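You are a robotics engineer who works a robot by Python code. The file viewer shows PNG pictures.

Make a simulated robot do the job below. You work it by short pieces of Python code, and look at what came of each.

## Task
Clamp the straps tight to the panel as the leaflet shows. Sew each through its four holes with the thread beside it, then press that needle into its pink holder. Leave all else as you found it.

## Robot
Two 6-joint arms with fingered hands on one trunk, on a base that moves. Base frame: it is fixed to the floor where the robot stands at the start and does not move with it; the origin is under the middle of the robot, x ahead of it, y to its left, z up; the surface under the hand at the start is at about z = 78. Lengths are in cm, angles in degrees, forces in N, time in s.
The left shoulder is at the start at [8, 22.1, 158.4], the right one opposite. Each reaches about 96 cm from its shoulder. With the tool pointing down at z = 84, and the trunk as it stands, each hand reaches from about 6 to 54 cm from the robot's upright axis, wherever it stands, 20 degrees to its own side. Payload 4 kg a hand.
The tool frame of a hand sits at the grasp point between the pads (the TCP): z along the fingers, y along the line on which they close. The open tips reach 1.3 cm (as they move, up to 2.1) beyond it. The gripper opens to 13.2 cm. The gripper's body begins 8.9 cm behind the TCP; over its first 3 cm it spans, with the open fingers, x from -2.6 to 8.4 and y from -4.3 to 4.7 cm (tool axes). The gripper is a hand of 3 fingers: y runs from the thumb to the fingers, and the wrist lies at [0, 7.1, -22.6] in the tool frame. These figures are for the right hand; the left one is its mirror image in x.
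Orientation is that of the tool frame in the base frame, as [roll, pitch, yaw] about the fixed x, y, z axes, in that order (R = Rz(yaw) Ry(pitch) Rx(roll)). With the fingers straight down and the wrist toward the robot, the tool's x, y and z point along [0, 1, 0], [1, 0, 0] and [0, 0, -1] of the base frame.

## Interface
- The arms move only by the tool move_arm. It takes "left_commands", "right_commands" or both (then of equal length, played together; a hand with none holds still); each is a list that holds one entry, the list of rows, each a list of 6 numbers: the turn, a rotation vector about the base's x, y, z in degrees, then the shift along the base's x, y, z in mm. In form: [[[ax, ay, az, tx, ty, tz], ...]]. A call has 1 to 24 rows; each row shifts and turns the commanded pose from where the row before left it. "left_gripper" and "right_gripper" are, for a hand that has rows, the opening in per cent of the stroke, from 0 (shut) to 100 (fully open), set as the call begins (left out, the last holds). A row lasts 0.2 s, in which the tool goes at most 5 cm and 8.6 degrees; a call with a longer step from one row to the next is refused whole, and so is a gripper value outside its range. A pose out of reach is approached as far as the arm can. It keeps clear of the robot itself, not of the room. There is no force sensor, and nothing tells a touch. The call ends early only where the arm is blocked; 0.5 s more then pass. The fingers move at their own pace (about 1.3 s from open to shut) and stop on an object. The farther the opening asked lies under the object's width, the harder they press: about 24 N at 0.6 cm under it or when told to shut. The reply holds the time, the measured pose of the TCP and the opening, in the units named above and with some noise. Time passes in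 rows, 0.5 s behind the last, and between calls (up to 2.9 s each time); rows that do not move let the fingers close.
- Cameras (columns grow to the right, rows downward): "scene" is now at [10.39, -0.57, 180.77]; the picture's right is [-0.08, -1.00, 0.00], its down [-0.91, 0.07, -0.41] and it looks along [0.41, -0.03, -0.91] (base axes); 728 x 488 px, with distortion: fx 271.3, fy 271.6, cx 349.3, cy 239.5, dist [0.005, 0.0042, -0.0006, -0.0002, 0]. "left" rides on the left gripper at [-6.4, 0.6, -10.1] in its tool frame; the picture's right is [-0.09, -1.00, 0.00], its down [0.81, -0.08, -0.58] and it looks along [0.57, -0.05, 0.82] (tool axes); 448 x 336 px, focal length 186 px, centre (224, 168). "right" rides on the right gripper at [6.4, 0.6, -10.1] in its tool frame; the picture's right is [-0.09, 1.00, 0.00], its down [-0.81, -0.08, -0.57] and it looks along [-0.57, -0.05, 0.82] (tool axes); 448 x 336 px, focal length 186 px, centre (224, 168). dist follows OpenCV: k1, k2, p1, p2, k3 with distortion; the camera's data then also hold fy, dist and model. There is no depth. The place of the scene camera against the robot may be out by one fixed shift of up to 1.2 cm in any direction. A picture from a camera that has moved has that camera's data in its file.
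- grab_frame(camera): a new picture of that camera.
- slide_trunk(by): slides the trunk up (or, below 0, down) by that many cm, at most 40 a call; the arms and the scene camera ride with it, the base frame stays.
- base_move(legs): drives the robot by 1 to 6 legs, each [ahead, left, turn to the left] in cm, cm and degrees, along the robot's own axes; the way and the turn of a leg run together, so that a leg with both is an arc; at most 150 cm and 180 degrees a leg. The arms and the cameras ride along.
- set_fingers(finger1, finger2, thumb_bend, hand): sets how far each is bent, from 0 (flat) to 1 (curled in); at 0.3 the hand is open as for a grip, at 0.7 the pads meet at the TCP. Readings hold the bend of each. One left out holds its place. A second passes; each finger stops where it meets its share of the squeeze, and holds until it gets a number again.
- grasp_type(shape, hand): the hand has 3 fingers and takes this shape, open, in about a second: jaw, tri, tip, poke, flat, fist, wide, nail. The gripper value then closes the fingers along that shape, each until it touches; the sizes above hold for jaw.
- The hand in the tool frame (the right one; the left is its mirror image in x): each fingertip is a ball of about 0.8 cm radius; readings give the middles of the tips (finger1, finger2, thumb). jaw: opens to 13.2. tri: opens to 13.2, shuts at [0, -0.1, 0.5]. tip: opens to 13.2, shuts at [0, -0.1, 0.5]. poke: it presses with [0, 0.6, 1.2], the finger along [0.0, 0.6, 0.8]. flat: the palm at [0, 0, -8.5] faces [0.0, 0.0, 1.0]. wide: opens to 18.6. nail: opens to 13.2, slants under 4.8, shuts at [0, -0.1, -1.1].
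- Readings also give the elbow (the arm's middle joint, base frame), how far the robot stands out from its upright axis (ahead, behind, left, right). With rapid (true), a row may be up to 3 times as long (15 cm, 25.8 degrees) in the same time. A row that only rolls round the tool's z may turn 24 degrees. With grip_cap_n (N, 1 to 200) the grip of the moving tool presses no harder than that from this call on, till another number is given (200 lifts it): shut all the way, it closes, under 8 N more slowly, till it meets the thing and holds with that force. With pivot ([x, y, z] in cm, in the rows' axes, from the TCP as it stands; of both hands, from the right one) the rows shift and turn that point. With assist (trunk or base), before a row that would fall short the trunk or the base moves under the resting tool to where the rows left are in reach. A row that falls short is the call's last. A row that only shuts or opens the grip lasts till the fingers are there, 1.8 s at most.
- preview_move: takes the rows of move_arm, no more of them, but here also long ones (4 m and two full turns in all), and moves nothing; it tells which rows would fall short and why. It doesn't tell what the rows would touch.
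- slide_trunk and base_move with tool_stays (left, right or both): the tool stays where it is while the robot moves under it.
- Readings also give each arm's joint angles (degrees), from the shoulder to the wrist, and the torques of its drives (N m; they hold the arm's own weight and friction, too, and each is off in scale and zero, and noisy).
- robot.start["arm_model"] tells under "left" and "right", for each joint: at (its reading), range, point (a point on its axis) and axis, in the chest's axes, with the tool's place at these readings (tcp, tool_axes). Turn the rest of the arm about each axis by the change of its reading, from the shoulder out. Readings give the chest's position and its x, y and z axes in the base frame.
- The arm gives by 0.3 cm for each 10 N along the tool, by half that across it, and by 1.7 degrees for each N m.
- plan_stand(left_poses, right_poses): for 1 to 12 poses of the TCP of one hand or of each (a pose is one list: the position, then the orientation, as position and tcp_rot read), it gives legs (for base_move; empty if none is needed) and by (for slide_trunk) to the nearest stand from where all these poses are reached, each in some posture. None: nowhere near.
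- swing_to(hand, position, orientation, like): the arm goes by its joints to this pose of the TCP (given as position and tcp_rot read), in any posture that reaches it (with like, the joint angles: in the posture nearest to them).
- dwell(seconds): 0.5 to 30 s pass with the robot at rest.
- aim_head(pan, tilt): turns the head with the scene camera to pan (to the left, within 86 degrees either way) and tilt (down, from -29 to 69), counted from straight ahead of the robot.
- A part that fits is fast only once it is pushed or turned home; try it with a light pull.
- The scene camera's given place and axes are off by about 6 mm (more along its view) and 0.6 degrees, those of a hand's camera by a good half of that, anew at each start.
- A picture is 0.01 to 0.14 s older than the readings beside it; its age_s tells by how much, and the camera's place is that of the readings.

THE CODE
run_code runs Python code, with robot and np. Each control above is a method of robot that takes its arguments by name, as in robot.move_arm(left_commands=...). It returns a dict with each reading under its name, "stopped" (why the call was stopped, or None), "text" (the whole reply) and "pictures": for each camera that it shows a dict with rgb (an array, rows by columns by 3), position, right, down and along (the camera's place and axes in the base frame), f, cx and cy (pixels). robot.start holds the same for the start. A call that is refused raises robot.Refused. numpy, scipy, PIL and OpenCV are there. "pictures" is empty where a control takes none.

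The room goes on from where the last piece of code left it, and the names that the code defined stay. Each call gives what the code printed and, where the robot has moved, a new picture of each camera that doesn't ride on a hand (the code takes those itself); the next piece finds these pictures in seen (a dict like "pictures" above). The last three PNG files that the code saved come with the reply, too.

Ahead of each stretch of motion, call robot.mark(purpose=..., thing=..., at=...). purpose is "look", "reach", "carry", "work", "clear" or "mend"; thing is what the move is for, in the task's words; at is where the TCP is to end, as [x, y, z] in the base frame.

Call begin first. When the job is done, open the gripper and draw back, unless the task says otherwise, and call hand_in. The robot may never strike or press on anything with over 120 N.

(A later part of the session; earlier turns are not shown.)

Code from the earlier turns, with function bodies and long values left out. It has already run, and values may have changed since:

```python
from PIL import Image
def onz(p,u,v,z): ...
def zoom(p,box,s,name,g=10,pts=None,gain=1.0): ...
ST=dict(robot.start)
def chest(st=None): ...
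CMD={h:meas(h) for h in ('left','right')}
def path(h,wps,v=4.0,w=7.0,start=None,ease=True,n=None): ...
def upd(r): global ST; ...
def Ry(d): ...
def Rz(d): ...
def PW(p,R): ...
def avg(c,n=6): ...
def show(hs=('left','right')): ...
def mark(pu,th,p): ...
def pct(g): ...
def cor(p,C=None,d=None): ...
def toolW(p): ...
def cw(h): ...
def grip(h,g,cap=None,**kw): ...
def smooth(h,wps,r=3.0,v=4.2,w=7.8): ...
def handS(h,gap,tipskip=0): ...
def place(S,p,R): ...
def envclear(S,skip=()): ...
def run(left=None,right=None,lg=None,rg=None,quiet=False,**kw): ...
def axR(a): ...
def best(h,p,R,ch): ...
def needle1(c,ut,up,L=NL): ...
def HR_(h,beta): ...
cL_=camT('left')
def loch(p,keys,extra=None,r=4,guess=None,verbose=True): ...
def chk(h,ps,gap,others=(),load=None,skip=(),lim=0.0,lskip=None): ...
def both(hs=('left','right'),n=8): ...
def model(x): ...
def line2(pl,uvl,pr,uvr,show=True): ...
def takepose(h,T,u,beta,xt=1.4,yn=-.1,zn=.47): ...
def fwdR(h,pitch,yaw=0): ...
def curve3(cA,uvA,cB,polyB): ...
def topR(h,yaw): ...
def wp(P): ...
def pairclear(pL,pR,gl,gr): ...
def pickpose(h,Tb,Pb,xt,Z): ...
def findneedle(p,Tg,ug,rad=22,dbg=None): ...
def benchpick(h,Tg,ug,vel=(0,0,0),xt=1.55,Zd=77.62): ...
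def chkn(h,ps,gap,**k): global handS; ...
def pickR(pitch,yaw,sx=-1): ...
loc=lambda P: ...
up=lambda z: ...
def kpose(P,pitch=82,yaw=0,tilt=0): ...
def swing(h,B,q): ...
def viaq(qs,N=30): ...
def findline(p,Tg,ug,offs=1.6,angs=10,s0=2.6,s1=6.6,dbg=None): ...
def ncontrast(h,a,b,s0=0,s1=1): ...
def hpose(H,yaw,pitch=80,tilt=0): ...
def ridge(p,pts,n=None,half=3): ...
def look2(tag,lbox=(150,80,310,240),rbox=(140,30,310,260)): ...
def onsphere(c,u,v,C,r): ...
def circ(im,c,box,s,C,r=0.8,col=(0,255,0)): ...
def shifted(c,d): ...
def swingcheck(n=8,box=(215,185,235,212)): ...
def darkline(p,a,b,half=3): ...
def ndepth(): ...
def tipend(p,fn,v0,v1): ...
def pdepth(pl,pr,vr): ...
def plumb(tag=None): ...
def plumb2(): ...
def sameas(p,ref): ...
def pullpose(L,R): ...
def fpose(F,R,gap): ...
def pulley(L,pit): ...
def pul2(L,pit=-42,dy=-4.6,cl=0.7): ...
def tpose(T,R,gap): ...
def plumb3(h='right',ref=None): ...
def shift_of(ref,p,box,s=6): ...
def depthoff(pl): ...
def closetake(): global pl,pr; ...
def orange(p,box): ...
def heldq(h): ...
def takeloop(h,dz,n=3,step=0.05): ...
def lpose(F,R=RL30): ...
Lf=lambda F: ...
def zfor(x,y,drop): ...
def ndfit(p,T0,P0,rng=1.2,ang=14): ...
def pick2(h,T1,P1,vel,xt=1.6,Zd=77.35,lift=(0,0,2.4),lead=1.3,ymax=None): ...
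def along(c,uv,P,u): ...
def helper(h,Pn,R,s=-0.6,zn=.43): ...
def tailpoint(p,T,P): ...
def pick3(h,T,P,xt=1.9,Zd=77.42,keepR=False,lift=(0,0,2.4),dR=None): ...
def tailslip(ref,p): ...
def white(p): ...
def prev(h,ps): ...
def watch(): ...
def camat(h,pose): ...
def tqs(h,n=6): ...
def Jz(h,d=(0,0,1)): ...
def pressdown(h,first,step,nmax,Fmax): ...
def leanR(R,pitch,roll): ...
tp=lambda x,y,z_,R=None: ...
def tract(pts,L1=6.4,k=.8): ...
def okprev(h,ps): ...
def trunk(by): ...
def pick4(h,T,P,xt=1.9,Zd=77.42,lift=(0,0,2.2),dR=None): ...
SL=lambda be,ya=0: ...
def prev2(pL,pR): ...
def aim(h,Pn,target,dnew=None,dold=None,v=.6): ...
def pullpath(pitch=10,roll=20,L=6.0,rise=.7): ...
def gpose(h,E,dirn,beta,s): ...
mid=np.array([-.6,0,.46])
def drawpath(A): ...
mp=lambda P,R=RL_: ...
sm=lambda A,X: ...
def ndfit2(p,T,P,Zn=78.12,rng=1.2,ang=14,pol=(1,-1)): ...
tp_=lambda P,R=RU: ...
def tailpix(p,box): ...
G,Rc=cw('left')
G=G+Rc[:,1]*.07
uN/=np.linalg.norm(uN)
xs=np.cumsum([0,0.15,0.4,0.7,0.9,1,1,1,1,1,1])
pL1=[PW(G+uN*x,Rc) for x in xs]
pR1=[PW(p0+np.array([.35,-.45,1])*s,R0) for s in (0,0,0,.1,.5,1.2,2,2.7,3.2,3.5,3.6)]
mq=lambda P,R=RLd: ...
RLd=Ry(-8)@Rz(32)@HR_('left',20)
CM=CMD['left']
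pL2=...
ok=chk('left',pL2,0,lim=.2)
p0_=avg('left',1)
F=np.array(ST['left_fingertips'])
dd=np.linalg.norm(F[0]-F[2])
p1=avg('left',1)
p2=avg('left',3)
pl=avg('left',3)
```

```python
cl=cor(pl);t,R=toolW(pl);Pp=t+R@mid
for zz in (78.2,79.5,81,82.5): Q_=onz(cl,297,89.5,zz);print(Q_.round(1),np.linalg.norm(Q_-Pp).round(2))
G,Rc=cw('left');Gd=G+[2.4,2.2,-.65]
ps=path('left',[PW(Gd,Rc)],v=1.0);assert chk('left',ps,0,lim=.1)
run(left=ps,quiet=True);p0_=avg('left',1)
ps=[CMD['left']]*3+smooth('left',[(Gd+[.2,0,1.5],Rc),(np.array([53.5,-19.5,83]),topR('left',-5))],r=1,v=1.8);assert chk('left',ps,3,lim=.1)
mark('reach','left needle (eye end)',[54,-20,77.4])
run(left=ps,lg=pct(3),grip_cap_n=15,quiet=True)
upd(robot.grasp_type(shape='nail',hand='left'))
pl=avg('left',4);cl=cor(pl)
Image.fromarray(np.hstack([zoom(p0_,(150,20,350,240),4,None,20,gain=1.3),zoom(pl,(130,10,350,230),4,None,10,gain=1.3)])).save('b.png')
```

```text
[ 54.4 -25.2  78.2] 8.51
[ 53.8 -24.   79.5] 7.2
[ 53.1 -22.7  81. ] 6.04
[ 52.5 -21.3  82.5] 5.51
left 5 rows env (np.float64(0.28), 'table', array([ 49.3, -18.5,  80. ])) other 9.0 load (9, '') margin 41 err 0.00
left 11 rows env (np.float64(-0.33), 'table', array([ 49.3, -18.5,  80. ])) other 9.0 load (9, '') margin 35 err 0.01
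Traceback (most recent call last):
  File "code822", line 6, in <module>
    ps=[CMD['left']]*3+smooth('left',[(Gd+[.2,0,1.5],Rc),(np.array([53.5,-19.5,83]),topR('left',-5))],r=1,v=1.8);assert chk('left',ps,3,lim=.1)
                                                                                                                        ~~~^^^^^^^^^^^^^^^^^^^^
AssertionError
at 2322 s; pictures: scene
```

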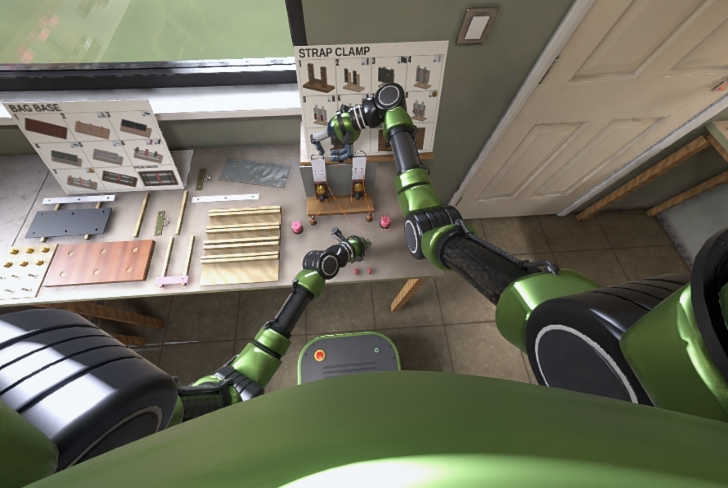

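```python
ps=[CMD['left']]*2+smooth('left',[(Gd+[.1,0,1.5],Rc),(np.array([53.5,-19.5,83]),topR('left',-20))],r=1,v=1.8);assert chk('left',ps,1.2,lim=0)
mark('reach','left needle (eye end)',[54,-20,77.4])
run(left=ps,lg=pct(1.2),grip_cap_n=15,quiet=True)
upd(robot.grasp_type(shape='nail',hand='left'))
pl=avg('left',4);cl=cor(pl)
Image.fromarray(np.hstack([zoom(p0_,(150,20,350,240),4,None,20,gain=1.3),zoom(pl,(130,10,350,230),4,None,10,gain=1.3)])).save('b.png')
```

```text
left 11 rows env (np.float64(0.04), 'table', array([ 49.3, -18.5,  80. ])) other 9.0 load (9, '') margin 26 err 0.01
at 2326 s; pictures: scene, b.png
```

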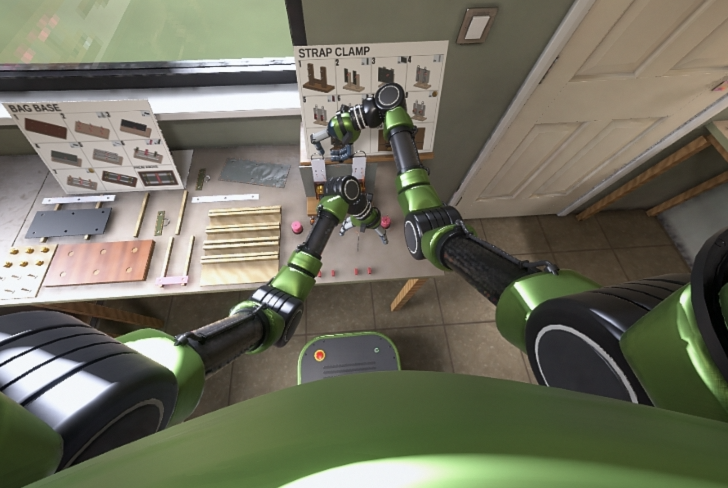

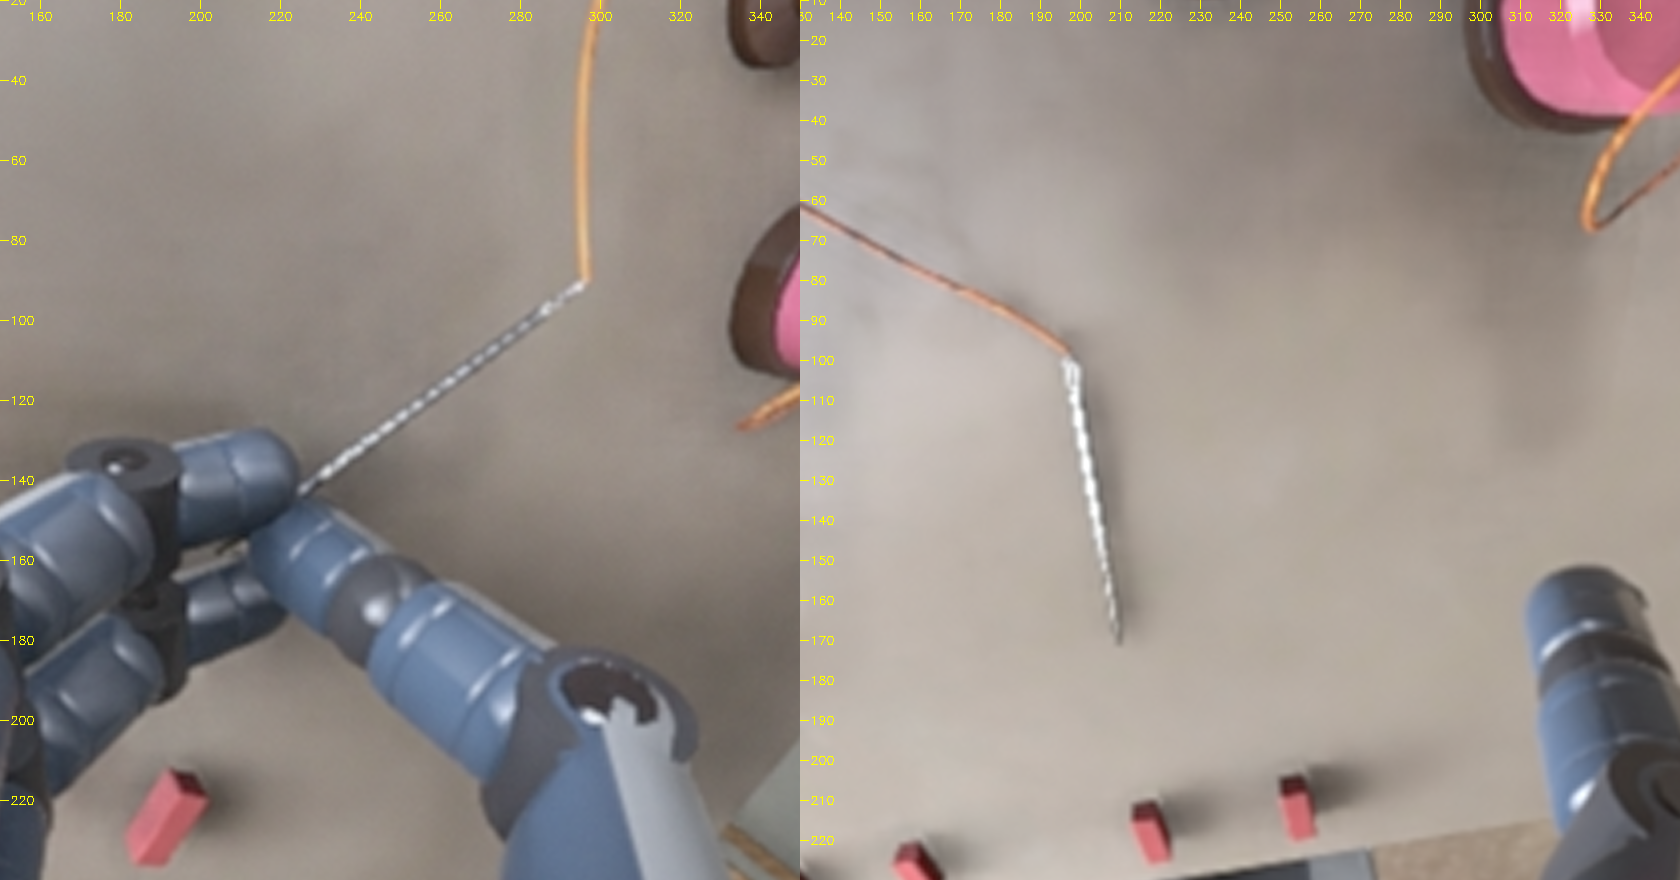

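```python
import inspect
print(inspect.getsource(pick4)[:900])
pl=avg('left',6);pl['d']=np.zeros(6);cl=cor(pl)
T=onz(cl,197.5,98,78.12);P=onz(cl,209.7,171,78.12);print(T,P,np.linalg.norm(T-P))
T,P,sc=ndfit2(pl,T,P,rng=.7,ang=8);print(T,P)
zoom(cl,(100,20,340,250),4,'a.png',20,pts=[T,P],gain=1.3)
pr=avg('right',6);zoom(pr,(0,0,448,336),2.2,'b.png',40,gain=1.3)
show(['left','right'])
G=pickpose('left',T,P,1.9,80.3);print(G)
```

```text
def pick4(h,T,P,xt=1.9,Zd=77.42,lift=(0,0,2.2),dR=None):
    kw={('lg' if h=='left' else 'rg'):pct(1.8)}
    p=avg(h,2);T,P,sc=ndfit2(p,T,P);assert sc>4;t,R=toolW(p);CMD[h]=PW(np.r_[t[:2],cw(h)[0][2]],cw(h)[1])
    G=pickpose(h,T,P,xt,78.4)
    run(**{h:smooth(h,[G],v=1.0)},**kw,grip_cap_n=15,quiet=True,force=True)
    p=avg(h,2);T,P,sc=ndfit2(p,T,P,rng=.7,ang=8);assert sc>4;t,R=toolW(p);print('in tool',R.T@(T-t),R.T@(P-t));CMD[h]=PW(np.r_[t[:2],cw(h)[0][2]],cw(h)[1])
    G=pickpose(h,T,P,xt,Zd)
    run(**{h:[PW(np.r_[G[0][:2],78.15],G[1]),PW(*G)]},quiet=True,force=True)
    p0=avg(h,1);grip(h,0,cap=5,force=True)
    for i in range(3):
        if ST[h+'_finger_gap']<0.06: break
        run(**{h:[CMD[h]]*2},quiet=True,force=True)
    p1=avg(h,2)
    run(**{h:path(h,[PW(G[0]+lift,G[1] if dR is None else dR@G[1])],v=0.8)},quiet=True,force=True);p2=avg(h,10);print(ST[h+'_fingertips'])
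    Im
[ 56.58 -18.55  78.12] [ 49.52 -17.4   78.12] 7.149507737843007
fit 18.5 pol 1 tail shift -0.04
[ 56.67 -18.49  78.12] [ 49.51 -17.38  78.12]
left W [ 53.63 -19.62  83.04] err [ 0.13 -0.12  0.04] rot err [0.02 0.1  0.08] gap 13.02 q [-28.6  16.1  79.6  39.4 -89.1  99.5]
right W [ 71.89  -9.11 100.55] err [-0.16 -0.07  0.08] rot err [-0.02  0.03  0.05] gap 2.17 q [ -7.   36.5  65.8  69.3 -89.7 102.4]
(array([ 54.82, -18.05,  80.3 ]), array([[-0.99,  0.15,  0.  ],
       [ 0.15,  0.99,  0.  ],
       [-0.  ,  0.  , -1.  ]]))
at 2330 s; pictures: a.png, b.png
```

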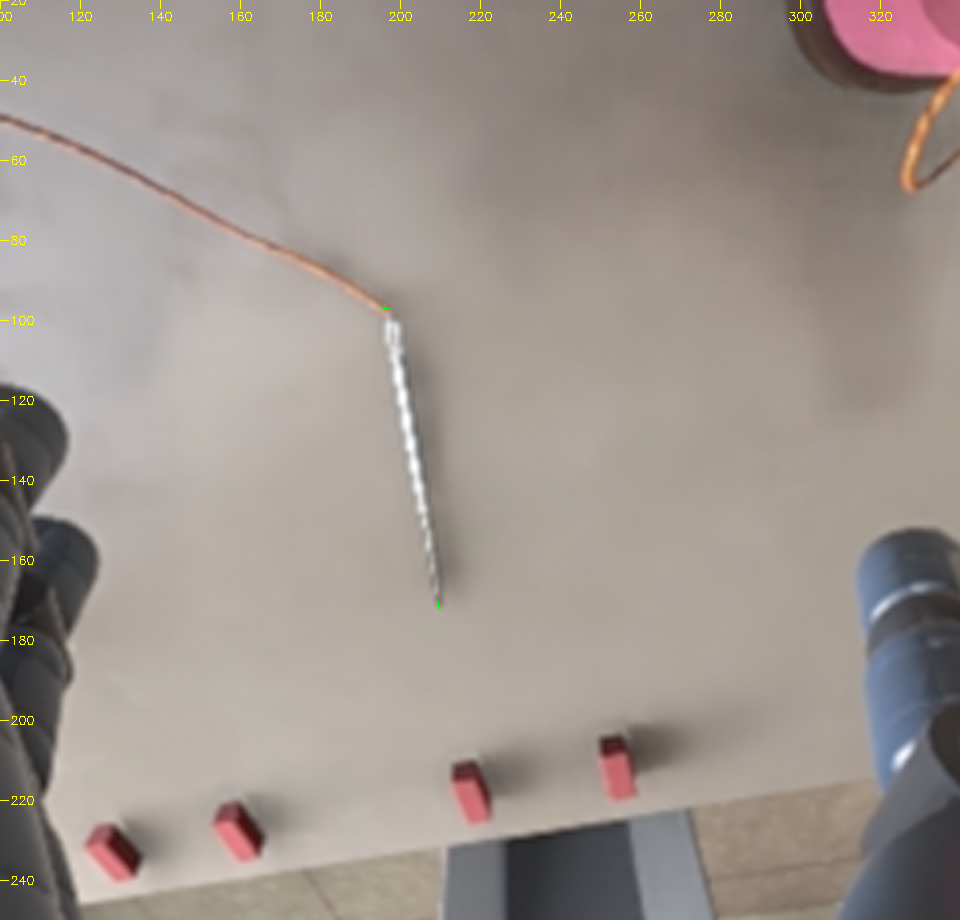

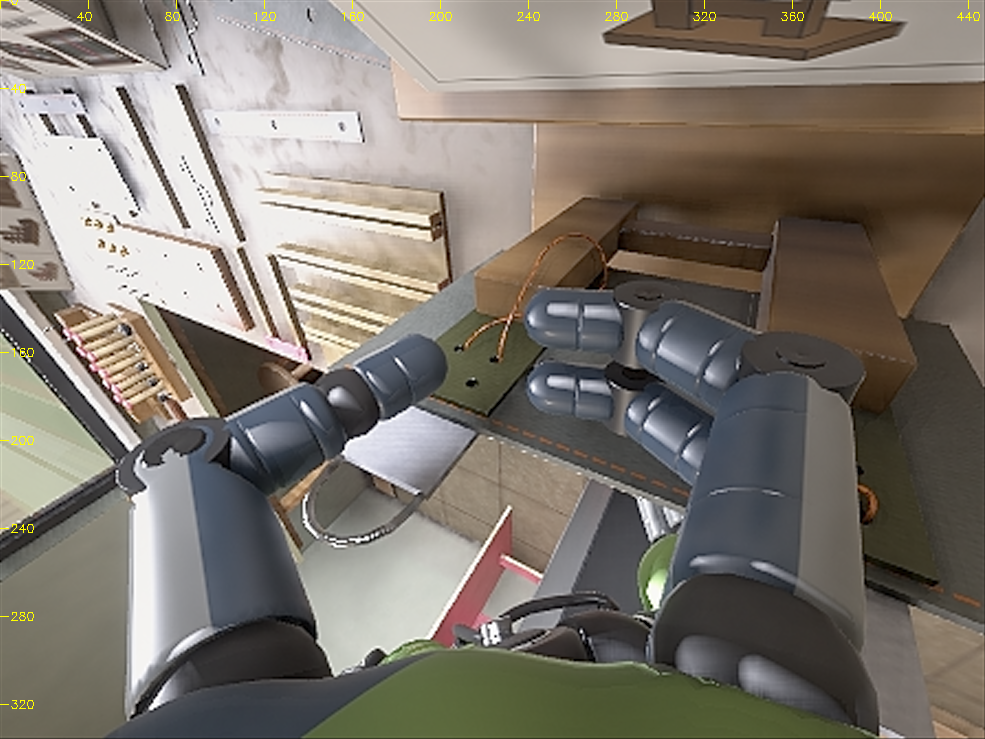

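```python
G=pickpose('left',T,P,1.9,80.3)
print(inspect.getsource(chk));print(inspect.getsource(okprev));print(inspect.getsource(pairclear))
Gd=pickpose('left',T,P,1.9,77.42)
rows=path('left',[PW(*G)],v=0.6,w=2.0);print(len(rows))
mark('reach','left needle',Gd[0])
run(left=rows,lg=pct(1.8),grip_cap_n=15)
p2=pick4('left',T,P,xt=1.9)
```

```text
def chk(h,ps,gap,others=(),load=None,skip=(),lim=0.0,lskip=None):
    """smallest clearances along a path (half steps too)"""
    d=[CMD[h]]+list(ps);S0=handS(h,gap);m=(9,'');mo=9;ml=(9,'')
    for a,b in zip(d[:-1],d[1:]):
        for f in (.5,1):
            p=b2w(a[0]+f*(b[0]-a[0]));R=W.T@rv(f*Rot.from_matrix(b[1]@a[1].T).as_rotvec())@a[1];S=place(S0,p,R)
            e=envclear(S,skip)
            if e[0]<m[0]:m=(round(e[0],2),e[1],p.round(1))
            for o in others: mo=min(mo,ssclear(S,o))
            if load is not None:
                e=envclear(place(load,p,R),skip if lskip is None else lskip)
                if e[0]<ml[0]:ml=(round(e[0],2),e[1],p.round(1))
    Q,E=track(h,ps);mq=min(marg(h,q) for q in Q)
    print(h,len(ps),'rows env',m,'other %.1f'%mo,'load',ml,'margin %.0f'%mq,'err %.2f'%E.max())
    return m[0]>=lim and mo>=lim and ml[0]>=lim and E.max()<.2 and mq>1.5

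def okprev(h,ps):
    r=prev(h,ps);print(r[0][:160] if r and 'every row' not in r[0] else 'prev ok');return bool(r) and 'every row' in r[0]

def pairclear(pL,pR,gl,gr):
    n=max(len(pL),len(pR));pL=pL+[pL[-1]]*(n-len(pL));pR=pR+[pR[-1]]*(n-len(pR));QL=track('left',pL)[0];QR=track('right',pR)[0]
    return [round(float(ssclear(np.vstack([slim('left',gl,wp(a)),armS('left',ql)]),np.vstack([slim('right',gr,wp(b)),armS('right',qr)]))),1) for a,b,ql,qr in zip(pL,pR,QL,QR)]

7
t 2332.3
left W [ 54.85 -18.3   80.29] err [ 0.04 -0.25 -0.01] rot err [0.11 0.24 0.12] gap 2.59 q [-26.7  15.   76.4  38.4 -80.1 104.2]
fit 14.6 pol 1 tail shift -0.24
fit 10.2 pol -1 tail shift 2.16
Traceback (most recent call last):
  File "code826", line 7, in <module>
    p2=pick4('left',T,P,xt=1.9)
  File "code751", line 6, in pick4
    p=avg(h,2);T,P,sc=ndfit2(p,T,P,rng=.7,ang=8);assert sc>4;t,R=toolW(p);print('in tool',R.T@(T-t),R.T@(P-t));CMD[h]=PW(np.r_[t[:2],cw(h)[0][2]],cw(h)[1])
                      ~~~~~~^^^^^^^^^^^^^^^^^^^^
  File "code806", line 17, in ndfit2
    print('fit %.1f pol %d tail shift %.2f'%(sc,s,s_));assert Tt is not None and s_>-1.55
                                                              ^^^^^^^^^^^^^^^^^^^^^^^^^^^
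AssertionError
at 2333 s; pictures: scene
```

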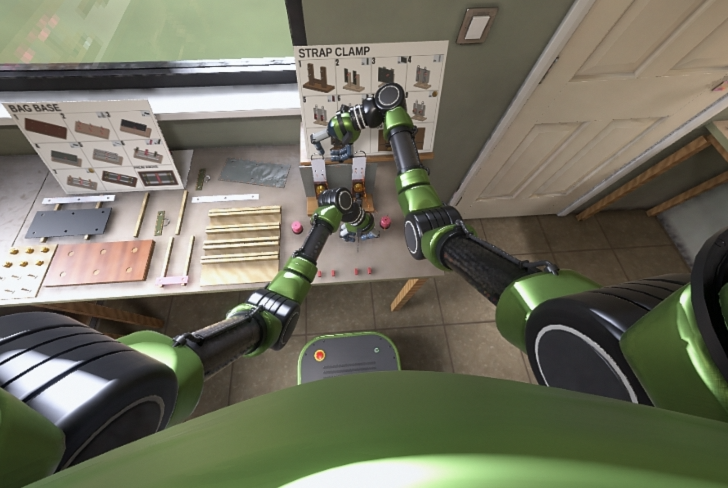

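```python
pl=avg('left',6);pl['d']=np.zeros(6);cl=cor(pl)
zoom(cl,(150,70,300,240),5.5,'a.png',10,pts=[T,P],gain=1.3);show(['left'])
```

```text
left W [ 54.6  -18.16  78.38] err [-0.01  0.12 -0.02] rot err [ 0.13 -0.21  0.01] gap 1.81 q [-26.8  14.7  73.8  38.7 -77.8 101.8]
at 2337 s; pictures: a.png
```

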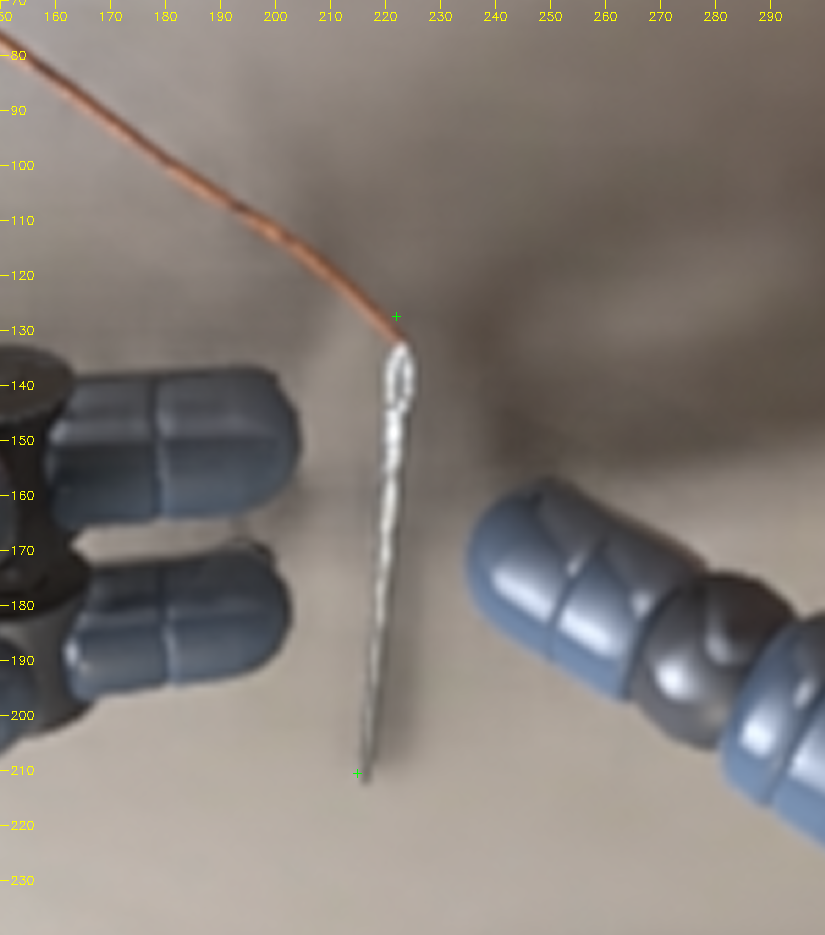

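```python
h='left'
T=onz(cl,223.2,132,78.12);P=onz(cl,216.3,212.5,78.12);print(T,P,np.linalg.norm(T-P))
t,R=toolW(pl);print('in tool',R.T@(T-t),R.T@(P-t));CMD[h]=PW(np.r_[t[:2],cw(h)[0][2]],cw(h)[1])
G=pickpose(h,T,P,1.9,77.42)
run(left=[PW(np.r_[G[0][:2],78.15],G[1]),PW(*G)],quiet=True,force=True)
p0=avg(h,1);grip(h,0,cap=5,force=True)
for i in range(3):
    if ST[h+'_finger_gap']<0.06: break
    run(**{h:[CMD[h]]*2},quiet=True,force=True)
p1=avg(h,2)
run(left=path(h,[PW(G[0]+[0,0,2.2],G[1])],v=0.8),quiet=True,force=True);p2=avg(h,10);print(ST[h+'_fingertips'])
Image.fromarray(np.hstack([zoom(q,(185,110,260,225),6.5,None,10,gain=1.3) for q in (p0,p1,p2)])).save('b.png')
```

```text
[ 56.38 -18.54  78.12] [ 49.27 -17.48  78.12] 7.189329742325268
in tool [-1.81 -0.09  0.26] [ 5.38 -0.19  0.24]
t 2341.2 gap 0.35 [[-1.26, 0.88, -1.07], [1.22, 0.86, -1.07], [-0.02, -1.11, -1.18]] [0.74, 0.74, 0.56]
[[-1.22, 0.42, -1.09], [1.32, 0.37, -1.04], [-0.03, -0.7, -1.26]]
at 2343 s; pictures: scene, b.png
```

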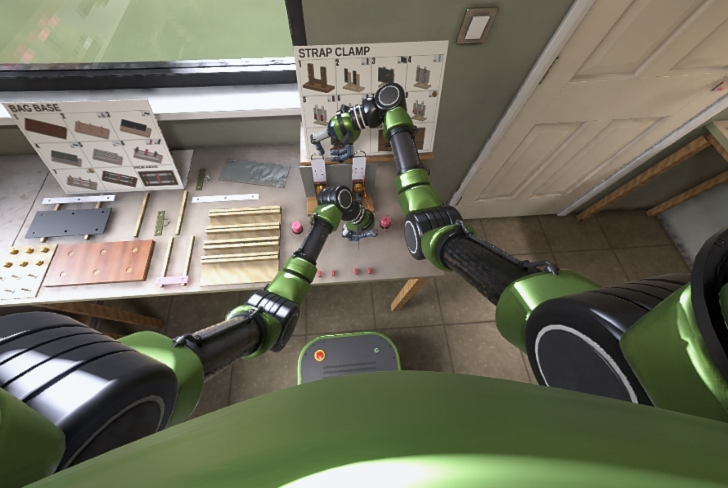

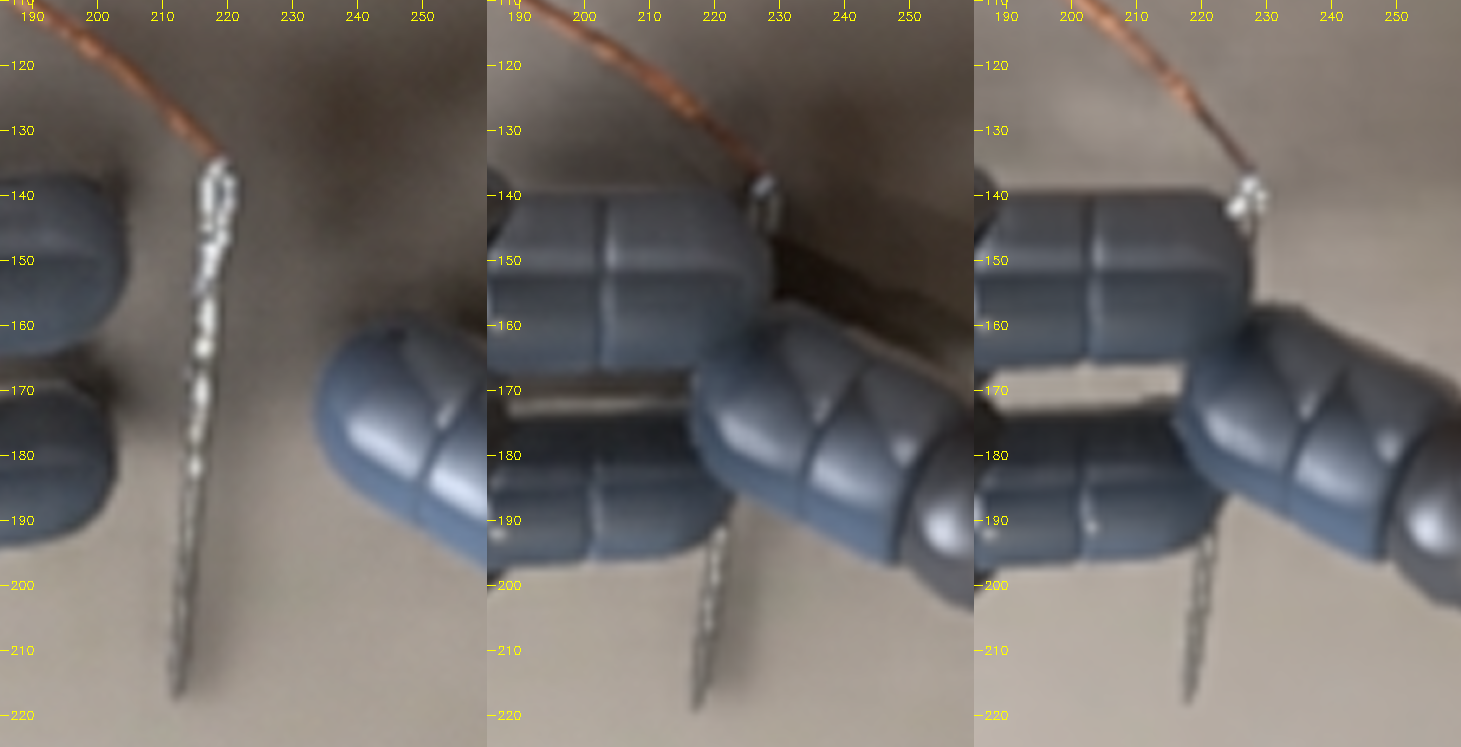

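```python
nT,nP=needle1(cL_,(227.6,137.3),(217.9,218.3),L=7.22);print(nT,nP)
import linecache
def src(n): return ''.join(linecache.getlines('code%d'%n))
import re
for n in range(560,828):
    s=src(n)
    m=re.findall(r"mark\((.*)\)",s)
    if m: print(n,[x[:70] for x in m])
```

```text
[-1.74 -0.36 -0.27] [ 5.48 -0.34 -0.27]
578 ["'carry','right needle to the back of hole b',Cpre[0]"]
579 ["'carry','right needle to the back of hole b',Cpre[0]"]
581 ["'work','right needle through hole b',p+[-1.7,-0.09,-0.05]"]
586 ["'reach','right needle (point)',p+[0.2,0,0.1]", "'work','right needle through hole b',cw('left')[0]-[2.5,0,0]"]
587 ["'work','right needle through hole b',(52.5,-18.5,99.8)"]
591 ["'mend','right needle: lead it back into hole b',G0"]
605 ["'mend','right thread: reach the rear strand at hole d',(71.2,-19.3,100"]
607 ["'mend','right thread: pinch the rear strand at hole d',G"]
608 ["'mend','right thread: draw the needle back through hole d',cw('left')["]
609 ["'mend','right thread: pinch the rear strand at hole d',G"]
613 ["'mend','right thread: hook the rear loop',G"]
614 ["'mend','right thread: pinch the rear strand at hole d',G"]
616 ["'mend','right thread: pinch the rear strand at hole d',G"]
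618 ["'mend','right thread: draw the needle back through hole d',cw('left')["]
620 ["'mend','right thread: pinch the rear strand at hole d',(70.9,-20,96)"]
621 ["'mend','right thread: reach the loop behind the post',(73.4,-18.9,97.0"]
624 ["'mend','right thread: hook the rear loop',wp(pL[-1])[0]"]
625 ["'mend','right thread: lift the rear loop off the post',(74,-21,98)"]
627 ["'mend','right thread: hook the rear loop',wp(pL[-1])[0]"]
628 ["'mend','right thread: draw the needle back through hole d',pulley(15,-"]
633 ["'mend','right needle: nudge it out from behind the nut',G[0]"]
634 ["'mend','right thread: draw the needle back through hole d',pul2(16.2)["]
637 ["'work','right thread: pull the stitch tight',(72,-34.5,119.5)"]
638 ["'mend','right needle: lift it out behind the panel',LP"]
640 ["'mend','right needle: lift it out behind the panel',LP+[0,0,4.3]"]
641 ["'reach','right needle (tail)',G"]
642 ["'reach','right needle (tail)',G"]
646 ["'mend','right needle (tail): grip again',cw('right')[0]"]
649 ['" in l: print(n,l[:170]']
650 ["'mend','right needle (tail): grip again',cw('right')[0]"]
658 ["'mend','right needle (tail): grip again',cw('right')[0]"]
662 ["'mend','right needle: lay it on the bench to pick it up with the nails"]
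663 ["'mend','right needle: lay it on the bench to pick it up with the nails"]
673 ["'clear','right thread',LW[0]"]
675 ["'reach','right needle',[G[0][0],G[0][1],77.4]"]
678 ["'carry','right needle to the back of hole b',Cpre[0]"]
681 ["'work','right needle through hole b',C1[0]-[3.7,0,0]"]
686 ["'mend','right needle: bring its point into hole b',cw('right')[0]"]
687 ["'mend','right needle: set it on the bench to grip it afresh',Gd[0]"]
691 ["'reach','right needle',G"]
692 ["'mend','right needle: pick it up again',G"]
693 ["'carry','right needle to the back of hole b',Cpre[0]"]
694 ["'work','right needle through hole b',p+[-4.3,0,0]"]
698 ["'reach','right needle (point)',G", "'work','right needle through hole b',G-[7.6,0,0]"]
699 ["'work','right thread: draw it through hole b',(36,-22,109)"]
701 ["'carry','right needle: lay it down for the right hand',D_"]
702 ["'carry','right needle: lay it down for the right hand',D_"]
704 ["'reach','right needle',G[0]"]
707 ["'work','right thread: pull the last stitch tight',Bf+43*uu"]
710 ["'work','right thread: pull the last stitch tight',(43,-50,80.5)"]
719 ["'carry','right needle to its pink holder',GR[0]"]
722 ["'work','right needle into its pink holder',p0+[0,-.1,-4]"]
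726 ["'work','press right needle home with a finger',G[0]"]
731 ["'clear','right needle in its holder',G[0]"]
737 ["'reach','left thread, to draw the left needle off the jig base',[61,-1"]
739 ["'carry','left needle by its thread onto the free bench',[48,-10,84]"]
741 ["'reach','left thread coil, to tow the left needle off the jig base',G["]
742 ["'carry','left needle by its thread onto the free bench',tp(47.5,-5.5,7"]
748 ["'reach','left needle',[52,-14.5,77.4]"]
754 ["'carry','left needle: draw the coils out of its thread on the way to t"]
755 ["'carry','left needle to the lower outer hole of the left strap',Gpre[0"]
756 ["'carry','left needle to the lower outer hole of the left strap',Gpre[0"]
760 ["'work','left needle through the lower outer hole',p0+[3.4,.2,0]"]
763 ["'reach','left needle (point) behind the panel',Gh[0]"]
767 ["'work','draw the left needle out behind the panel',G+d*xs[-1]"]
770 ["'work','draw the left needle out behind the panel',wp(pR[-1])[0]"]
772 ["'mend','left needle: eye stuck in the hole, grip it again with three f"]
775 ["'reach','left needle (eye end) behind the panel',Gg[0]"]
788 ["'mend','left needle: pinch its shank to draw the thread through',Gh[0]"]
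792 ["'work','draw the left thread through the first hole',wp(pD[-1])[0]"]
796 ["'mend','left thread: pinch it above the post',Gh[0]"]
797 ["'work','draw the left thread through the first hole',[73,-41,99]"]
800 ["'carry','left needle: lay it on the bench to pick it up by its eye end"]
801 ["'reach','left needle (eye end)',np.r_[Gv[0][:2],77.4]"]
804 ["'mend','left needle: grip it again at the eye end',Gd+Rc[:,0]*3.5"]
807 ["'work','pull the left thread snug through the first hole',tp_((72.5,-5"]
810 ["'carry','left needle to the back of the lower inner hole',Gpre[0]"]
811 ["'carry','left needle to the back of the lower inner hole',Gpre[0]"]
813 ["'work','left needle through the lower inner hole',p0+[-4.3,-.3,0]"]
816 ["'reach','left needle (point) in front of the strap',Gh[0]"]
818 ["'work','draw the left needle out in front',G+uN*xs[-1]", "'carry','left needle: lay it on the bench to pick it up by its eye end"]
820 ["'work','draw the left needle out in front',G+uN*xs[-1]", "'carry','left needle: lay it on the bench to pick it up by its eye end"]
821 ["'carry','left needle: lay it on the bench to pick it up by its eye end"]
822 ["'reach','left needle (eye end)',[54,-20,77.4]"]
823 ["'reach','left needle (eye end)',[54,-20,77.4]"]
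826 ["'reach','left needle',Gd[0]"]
at 2343 s; pictures: none, as the robot has not moved
```

```python
Df=np.array([67.88,-7.8,97.4])
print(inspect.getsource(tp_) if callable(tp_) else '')
def tailpose(Tp,R): return (np.array(Tp,float)-R@nT,R)
for uu,R_ in (((-0.92,-0.2,0.3),fwdR('left',0,10)),((-0.92,-0.2,0.3),fwdR('left',-15,10)),((-0.95,-0.25,0),fwdR('left',0,10)),((-0.9,-0.25,-0.25),fwdR('left',12,10)),((-0.95,-0.1,-0.1),fwdR('left',5,0)),((-0.95,-0.15,0.1),fwdR('left',0,0))):
    uu=np.array(uu)/np.linalg.norm(uu);print(uu.round(2),[(L,(Df+L*uu).round(0).tolist(),best('left',*tailpose(Df+L*uu,R_),chest())[:46]) for L in (38,48)])
print(ST['stands_out'] if 'stands_out' in ST else [k for k in ST])
```

```text
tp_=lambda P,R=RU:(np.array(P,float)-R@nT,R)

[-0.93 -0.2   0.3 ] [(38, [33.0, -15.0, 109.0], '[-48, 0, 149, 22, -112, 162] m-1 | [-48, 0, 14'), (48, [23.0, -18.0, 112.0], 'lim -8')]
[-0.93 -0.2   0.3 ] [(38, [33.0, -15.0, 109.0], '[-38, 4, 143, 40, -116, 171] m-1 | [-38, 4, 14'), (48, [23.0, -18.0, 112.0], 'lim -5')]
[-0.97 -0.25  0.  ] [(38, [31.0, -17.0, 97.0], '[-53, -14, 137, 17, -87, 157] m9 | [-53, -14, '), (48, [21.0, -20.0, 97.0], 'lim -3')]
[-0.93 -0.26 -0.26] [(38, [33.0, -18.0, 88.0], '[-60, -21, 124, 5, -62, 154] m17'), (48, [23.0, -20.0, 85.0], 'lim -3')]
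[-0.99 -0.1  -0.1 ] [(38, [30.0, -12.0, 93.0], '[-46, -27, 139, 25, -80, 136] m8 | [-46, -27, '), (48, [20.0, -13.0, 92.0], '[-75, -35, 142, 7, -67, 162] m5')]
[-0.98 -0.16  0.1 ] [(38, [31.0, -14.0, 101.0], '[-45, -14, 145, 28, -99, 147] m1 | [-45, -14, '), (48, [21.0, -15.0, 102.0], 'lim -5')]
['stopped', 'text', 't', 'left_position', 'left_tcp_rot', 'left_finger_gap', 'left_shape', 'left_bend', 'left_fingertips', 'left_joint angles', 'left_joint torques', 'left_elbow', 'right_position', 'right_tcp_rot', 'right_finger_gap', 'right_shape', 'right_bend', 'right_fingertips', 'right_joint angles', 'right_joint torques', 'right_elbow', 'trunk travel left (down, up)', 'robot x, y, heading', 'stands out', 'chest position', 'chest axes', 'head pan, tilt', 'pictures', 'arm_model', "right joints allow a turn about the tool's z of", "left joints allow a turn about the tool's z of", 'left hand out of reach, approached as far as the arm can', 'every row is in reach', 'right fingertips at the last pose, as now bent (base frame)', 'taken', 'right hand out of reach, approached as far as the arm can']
at 2343 s; pictures: none, as the robot has not moved
```

```python
print(ST['stands out'],ST['robot x, y, heading'])
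for uu in ((-0.9,-0.3,-0.32),(-0.85,-0.42,-0.3),(-0.78,-0.55,-0.3),(-0.93,-0.1,-0.33)):
    uu=np.array(uu)/np.linalg.norm(uu)
    for pi,ya in ((10,0),(20,0),(20,15),(10,-15),(0,10)):
        print(uu.round(2),pi,ya,[(L,(Df+L*uu).round(0).tolist(),best('left',*tailpose(Df+L*uu,fwdR('left',pi,ya)),chest())[:36]) for L in (42,49)])
```

```text
[76.0, 29.0, 31.7, 30.1] [1.36, -13.6, -14.3]
[-0.9  -0.3  -0.32] 10 0 [(42, [30.0, -20.0, 84.0], '[-63, -20, 117, 13, -58, 145] m26'), (49, [24.0, -22.0, 82.0], '[-78, -20, 114, 1, -53, 163] m9')]
[-0.9  -0.3  -0.32] 20 0 [(42, [30.0, -20.0, 84.0], '[-71, -22, 117, -2, -51, 153] m19'), (49, [24.0, -22.0, 82.0], '[-86, -21, 112, -16, -50, 173] m-1 |')]
[-0.9  -0.3  -0.32] 20 15 [(42, [30.0, -20.0, 84.0], '[-76, -19, 115, 161, 55, -2] m2'), (49, [24.0, -22.0, 82.0], '[-90, -17, 109, -29, -58, -166] m6 |')]
[-0.9  -0.3  -0.32] 10 -15 [(42, [30.0, -20.0, 84.0], '[-57, -19, 117, 26, -65, 124] m29 | '), (49, [24.0, -22.0, 82.0], '[-72, -21, 115, 17, -56, 138] m32 | ')]
[-0.9  -0.3  -0.32] 0 10 [(42, [30.0, -20.0, 84.0], '[-58, -17, 117, 16, -63, 155] m17 | '), (49, [24.0, -22.0, 82.0], '[-73, -18, 114, 6, -56, 170] m2')]
[-0.85 -0.42 -0.3 ] 10 0 [(42, [32.0, -26.0, 85.0], '[-64, -11, 112, 11, -61, 148] m24'), (49, [26.0, -28.0, 83.0], '[-76, -10, 107, 2, -56, 161] m10')]
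[-0.85 -0.42 -0.3 ] 20 0 [(42, [32.0, -26.0, 85.0], '[-71, -13, 112, -2, -54, 153] m19'), (49, [26.0, -28.0, 83.0], '[-83, -11, 106, -13, -52, 169] m3')]
[-0.85 -0.42 -0.3 ] 20 15 [(42, [32.0, -26.0, 85.0], '[-75, -10, 109, 163, 58, -4] m1'), (49, [26.0, -28.0, 83.0], '[-86, -7, 103, -26, -59, -171] m1 | ')]
[-0.85 -0.42 -0.3 ] 10 -15 [(42, [32.0, -26.0, 85.0], '[-60, -11, 112, 24, -67, 127] m35 | '), (49, [26.0, -28.0, 83.0], '[-72, -11, 108, 17, -59, 139] m33 | ')]
[-0.85 -0.42 -0.3 ] 0 10 [(42, [32.0, -26.0, 85.0], '[-61, -8, 110, 14, -64, 158] m14 | ['), (49, [26.0, -28.0, 83.0], '[-72, -8, 107, 6, -59, 170] m2')]
[-0.78 -0.55 -0.3 ] 10 0 [(42, [35.0, -31.0, 85.0], '[-64, -2, 102, 12, -61, 147] m24'), (49, [30.0, -35.0, 83.0], '[-73, 1, 97, 4, -56, 158] m14')]
[-0.78 -0.55 -0.3 ] 20 0 [(42, [35.0, -31.0, 85.0], '[-69, -4, 103, 0, -55, 151] m21'), (49, [30.0, -35.0, 83.0], '[-79, -1, 96, -9, -52, 163] m8')]
[-0.78 -0.55 -0.3 ] 20 15 [(42, [35.0, -31.0, 85.0], '[-73, -1, 100, -16, -57, 173] m0 | ['), (49, [30.0, -35.0, 83.0], '[-82, 3, 92, 157, 56, 5] m7')]
[-0.78 -0.55 -0.3 ] 10 -15 [(42, [35.0, -31.0, 85.0], '[-60, -2, 102, 24, -67, 128] m44 | ['), (49, [30.0, -35.0, 83.0], '[-70, 0, 97, 18, -60, 136] m35 | [-7')]
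[-0.78 -0.55 -0.3 ] 0 10 [(42, [35.0, -31.0, 85.0], '[-61, 1, 101, 14, -64, 158] m14 | [-'), (49, [30.0, -35.0, 83.0], '[-70, 2, 96, 8, -58, 167] m4')]
[-0.94 -0.1  -0.33] 10 0 [(42, [28.0, -12.0, 83.0], '[-55, -32, 125, 19, -55, 134] m22 | '), (49, [22.0, -13.0, 81.0], '[-76, -35, 122, 2, -45, 161] m11')]
[-0.94 -0.1  -0.33] 20 0 [(42, [28.0, -12.0, 83.0], '[-66, -35, 124, 3, -44, 146] m23'), (49, [22.0, -13.0, 81.0], '[-90, -36, 120, 159, 44, 2] m5')]
[-0.94 -0.1  -0.33] 20 15 [(42, [28.0, -12.0, 83.0], '[-74, -32, 122, 161, 49, -2] m2'), (49, [22.0, -13.0, 81.0], '[-96, -32, 118, -34, -56, -156] m11 ')]
[-0.94 -0.1  -0.33] 10 -15 [(42, [28.0, -12.0, 83.0], '[-47, -32, 124, 32, -66, 111] m22 | '), (49, [22.0, -13.0, 81.0], '[-67, -36, 122, 23, -51, 129] m24 | ')]
[-0.94 -0.1  -0.33] 0 10 [(42, [28.0, -12.0, 83.0], '[-49, -29, 124, 23, -61, 143] m23 | '), (49, [22.0, -13.0, 81.0], '[-68, -34, 122, 11, -50, 163] m8')]
at 2343 s; pictures: none, as the robot has not moved
```

```python
uu=np.array([-0.85,-0.42,-0.3]);uu/=np.linalg.norm(uu);RT=fwdR('left',10,2)
pL=smooth('left',[tailpose((48,-20.5,84.5),fwdR('left',4,-3)),tailpose(Df+40*uu,RT)],r=3,v=1.5)
assert chkn('left',pL,0,skip=('table',)) and okprev('left',pL)
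mark('work','left thread: pull the rear stitch tight',tailpose(Df+45*uu,RT)[0])
run(left=pL)
def watchL():
    pl,pr=both(n=4);a=zoom(pl,(170,60,290,230),4.7,None,10,gain=1.3);b=zoom(pr,(190,90,290,190),8,None,10,gain=1.5);Image.fromarray(np.hstack([a[:798],b[:798]])).save('a.png');return pl,pr
pl,pr=watchL()
```

```text
left 18 rows env (np.float64(2.67), 'nutR', array([ 54.2, -18.2,  79.8])) other 9.0 load (9, '') margin 25 err 0.00
prev ok
t 2347.2
left W [ 32.09 -24.38  84.82] err [0.08 0.02 0.05] rot err [0.09 0.15 0.03] gap 0.01 q [-62.1 -11.  113.1  10.8 -62.6 148.1]
at 2347 s; pictures: scene, a.png
```

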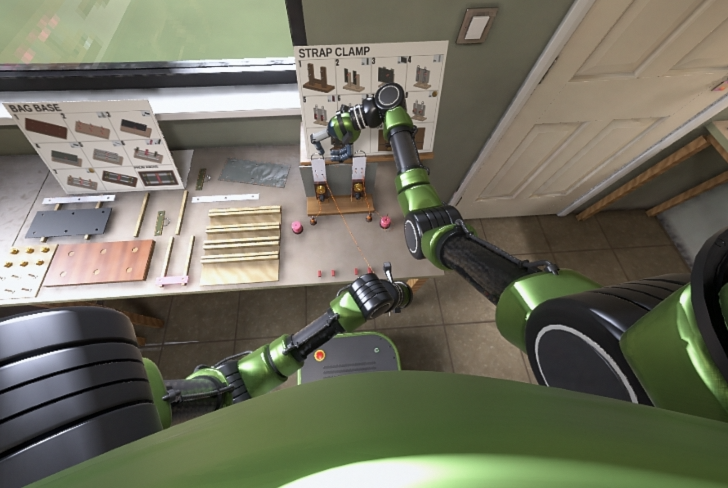

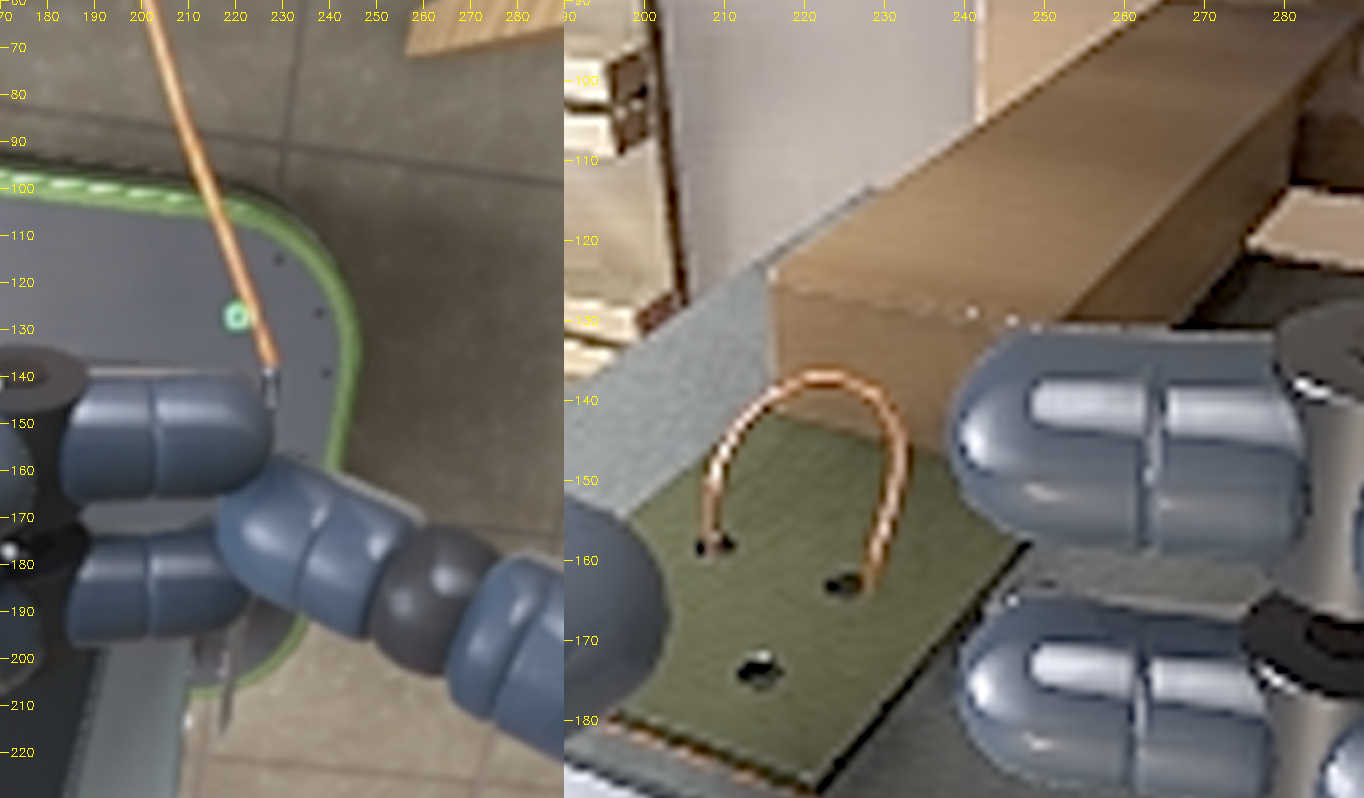

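```python
o=loch(pr,['bLa','bLc','bLd'],guess=[(214.5,173.5),(208.5,158),(225,163)]);cr=cor(pr)
pts=[(208.3,158),(208.3,152),(210.5,145),(215,139.5),(222,137),(228,139),(231.8,144),(232,150),(230,158),(228,164)]
for Zp in (97.4,97.0):
    X=np.array([onz(cr,*q,Zp) for q in pts]);print(X.round(2).tolist(),np.linalg.norm(np.diff(X,axis=0),axis=1).sum())
```

```text
locate [ 0.09  0.05 -0.01 -0.02  0.01 -0.04] res px [-1.7 -1.5  0.3  0.6  0.5  0.1]
[[68.73, -5.53, 97.4], [69.43, -5.6, 97.4], [70.27, -5.93, 97.4], [70.96, -6.47, 97.4], [71.36, -7.21, 97.4], [71.31, -7.79, 97.4], [70.92, -8.14, 97.4], [70.34, -8.15, 97.4], [69.45, -7.94, 97.4], [68.72, -7.71, 97.4]] 6.682374354381741
[[68.4, -5.22, 97.0], [69.12, -5.3, 97.0], [69.99, -5.64, 97.0], [70.7, -6.2, 97.0], [71.12, -6.96, 97.0], [71.06, -7.56, 97.0], [70.67, -7.92, 97.0], [70.06, -7.93, 97.0], [69.15, -7.71, 97.0], [68.39, -7.48, 97.0]] 6.904423547513628
at 2347 s; pictures: none, as the robot has not moved
```

```python
run(left=path('left',[PW(*tailpose(Df+45.0*uu,RT))],v=0.7))
pl,pr=watchL();print(ST['left_fingertips'],ST['left_joint torques'])
ps_=avg('scene',6);Image.fromarray(zoom(ps_,(280,140,420,300),6,None,20)).save('b.png')
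```

```text
t 2350.0
left W [ 27.91 -26.53  83.28] err [ 0.17 -0.02  0.02] rot err [0.06 0.27 0.01] gap 0.01 q [-70.7 -10.7 110.3   4.8 -58.9 157.3]
[[-1.22, 0.42, -1.09], [1.32, 0.37, -1.04], [-0.03, -0.7, -1.26]] [-1.76, 4.88, -0.72, 8.95, 0.19, 0.71, -0.11]
at 2350 s; pictures: scene, a.png, b.png
```

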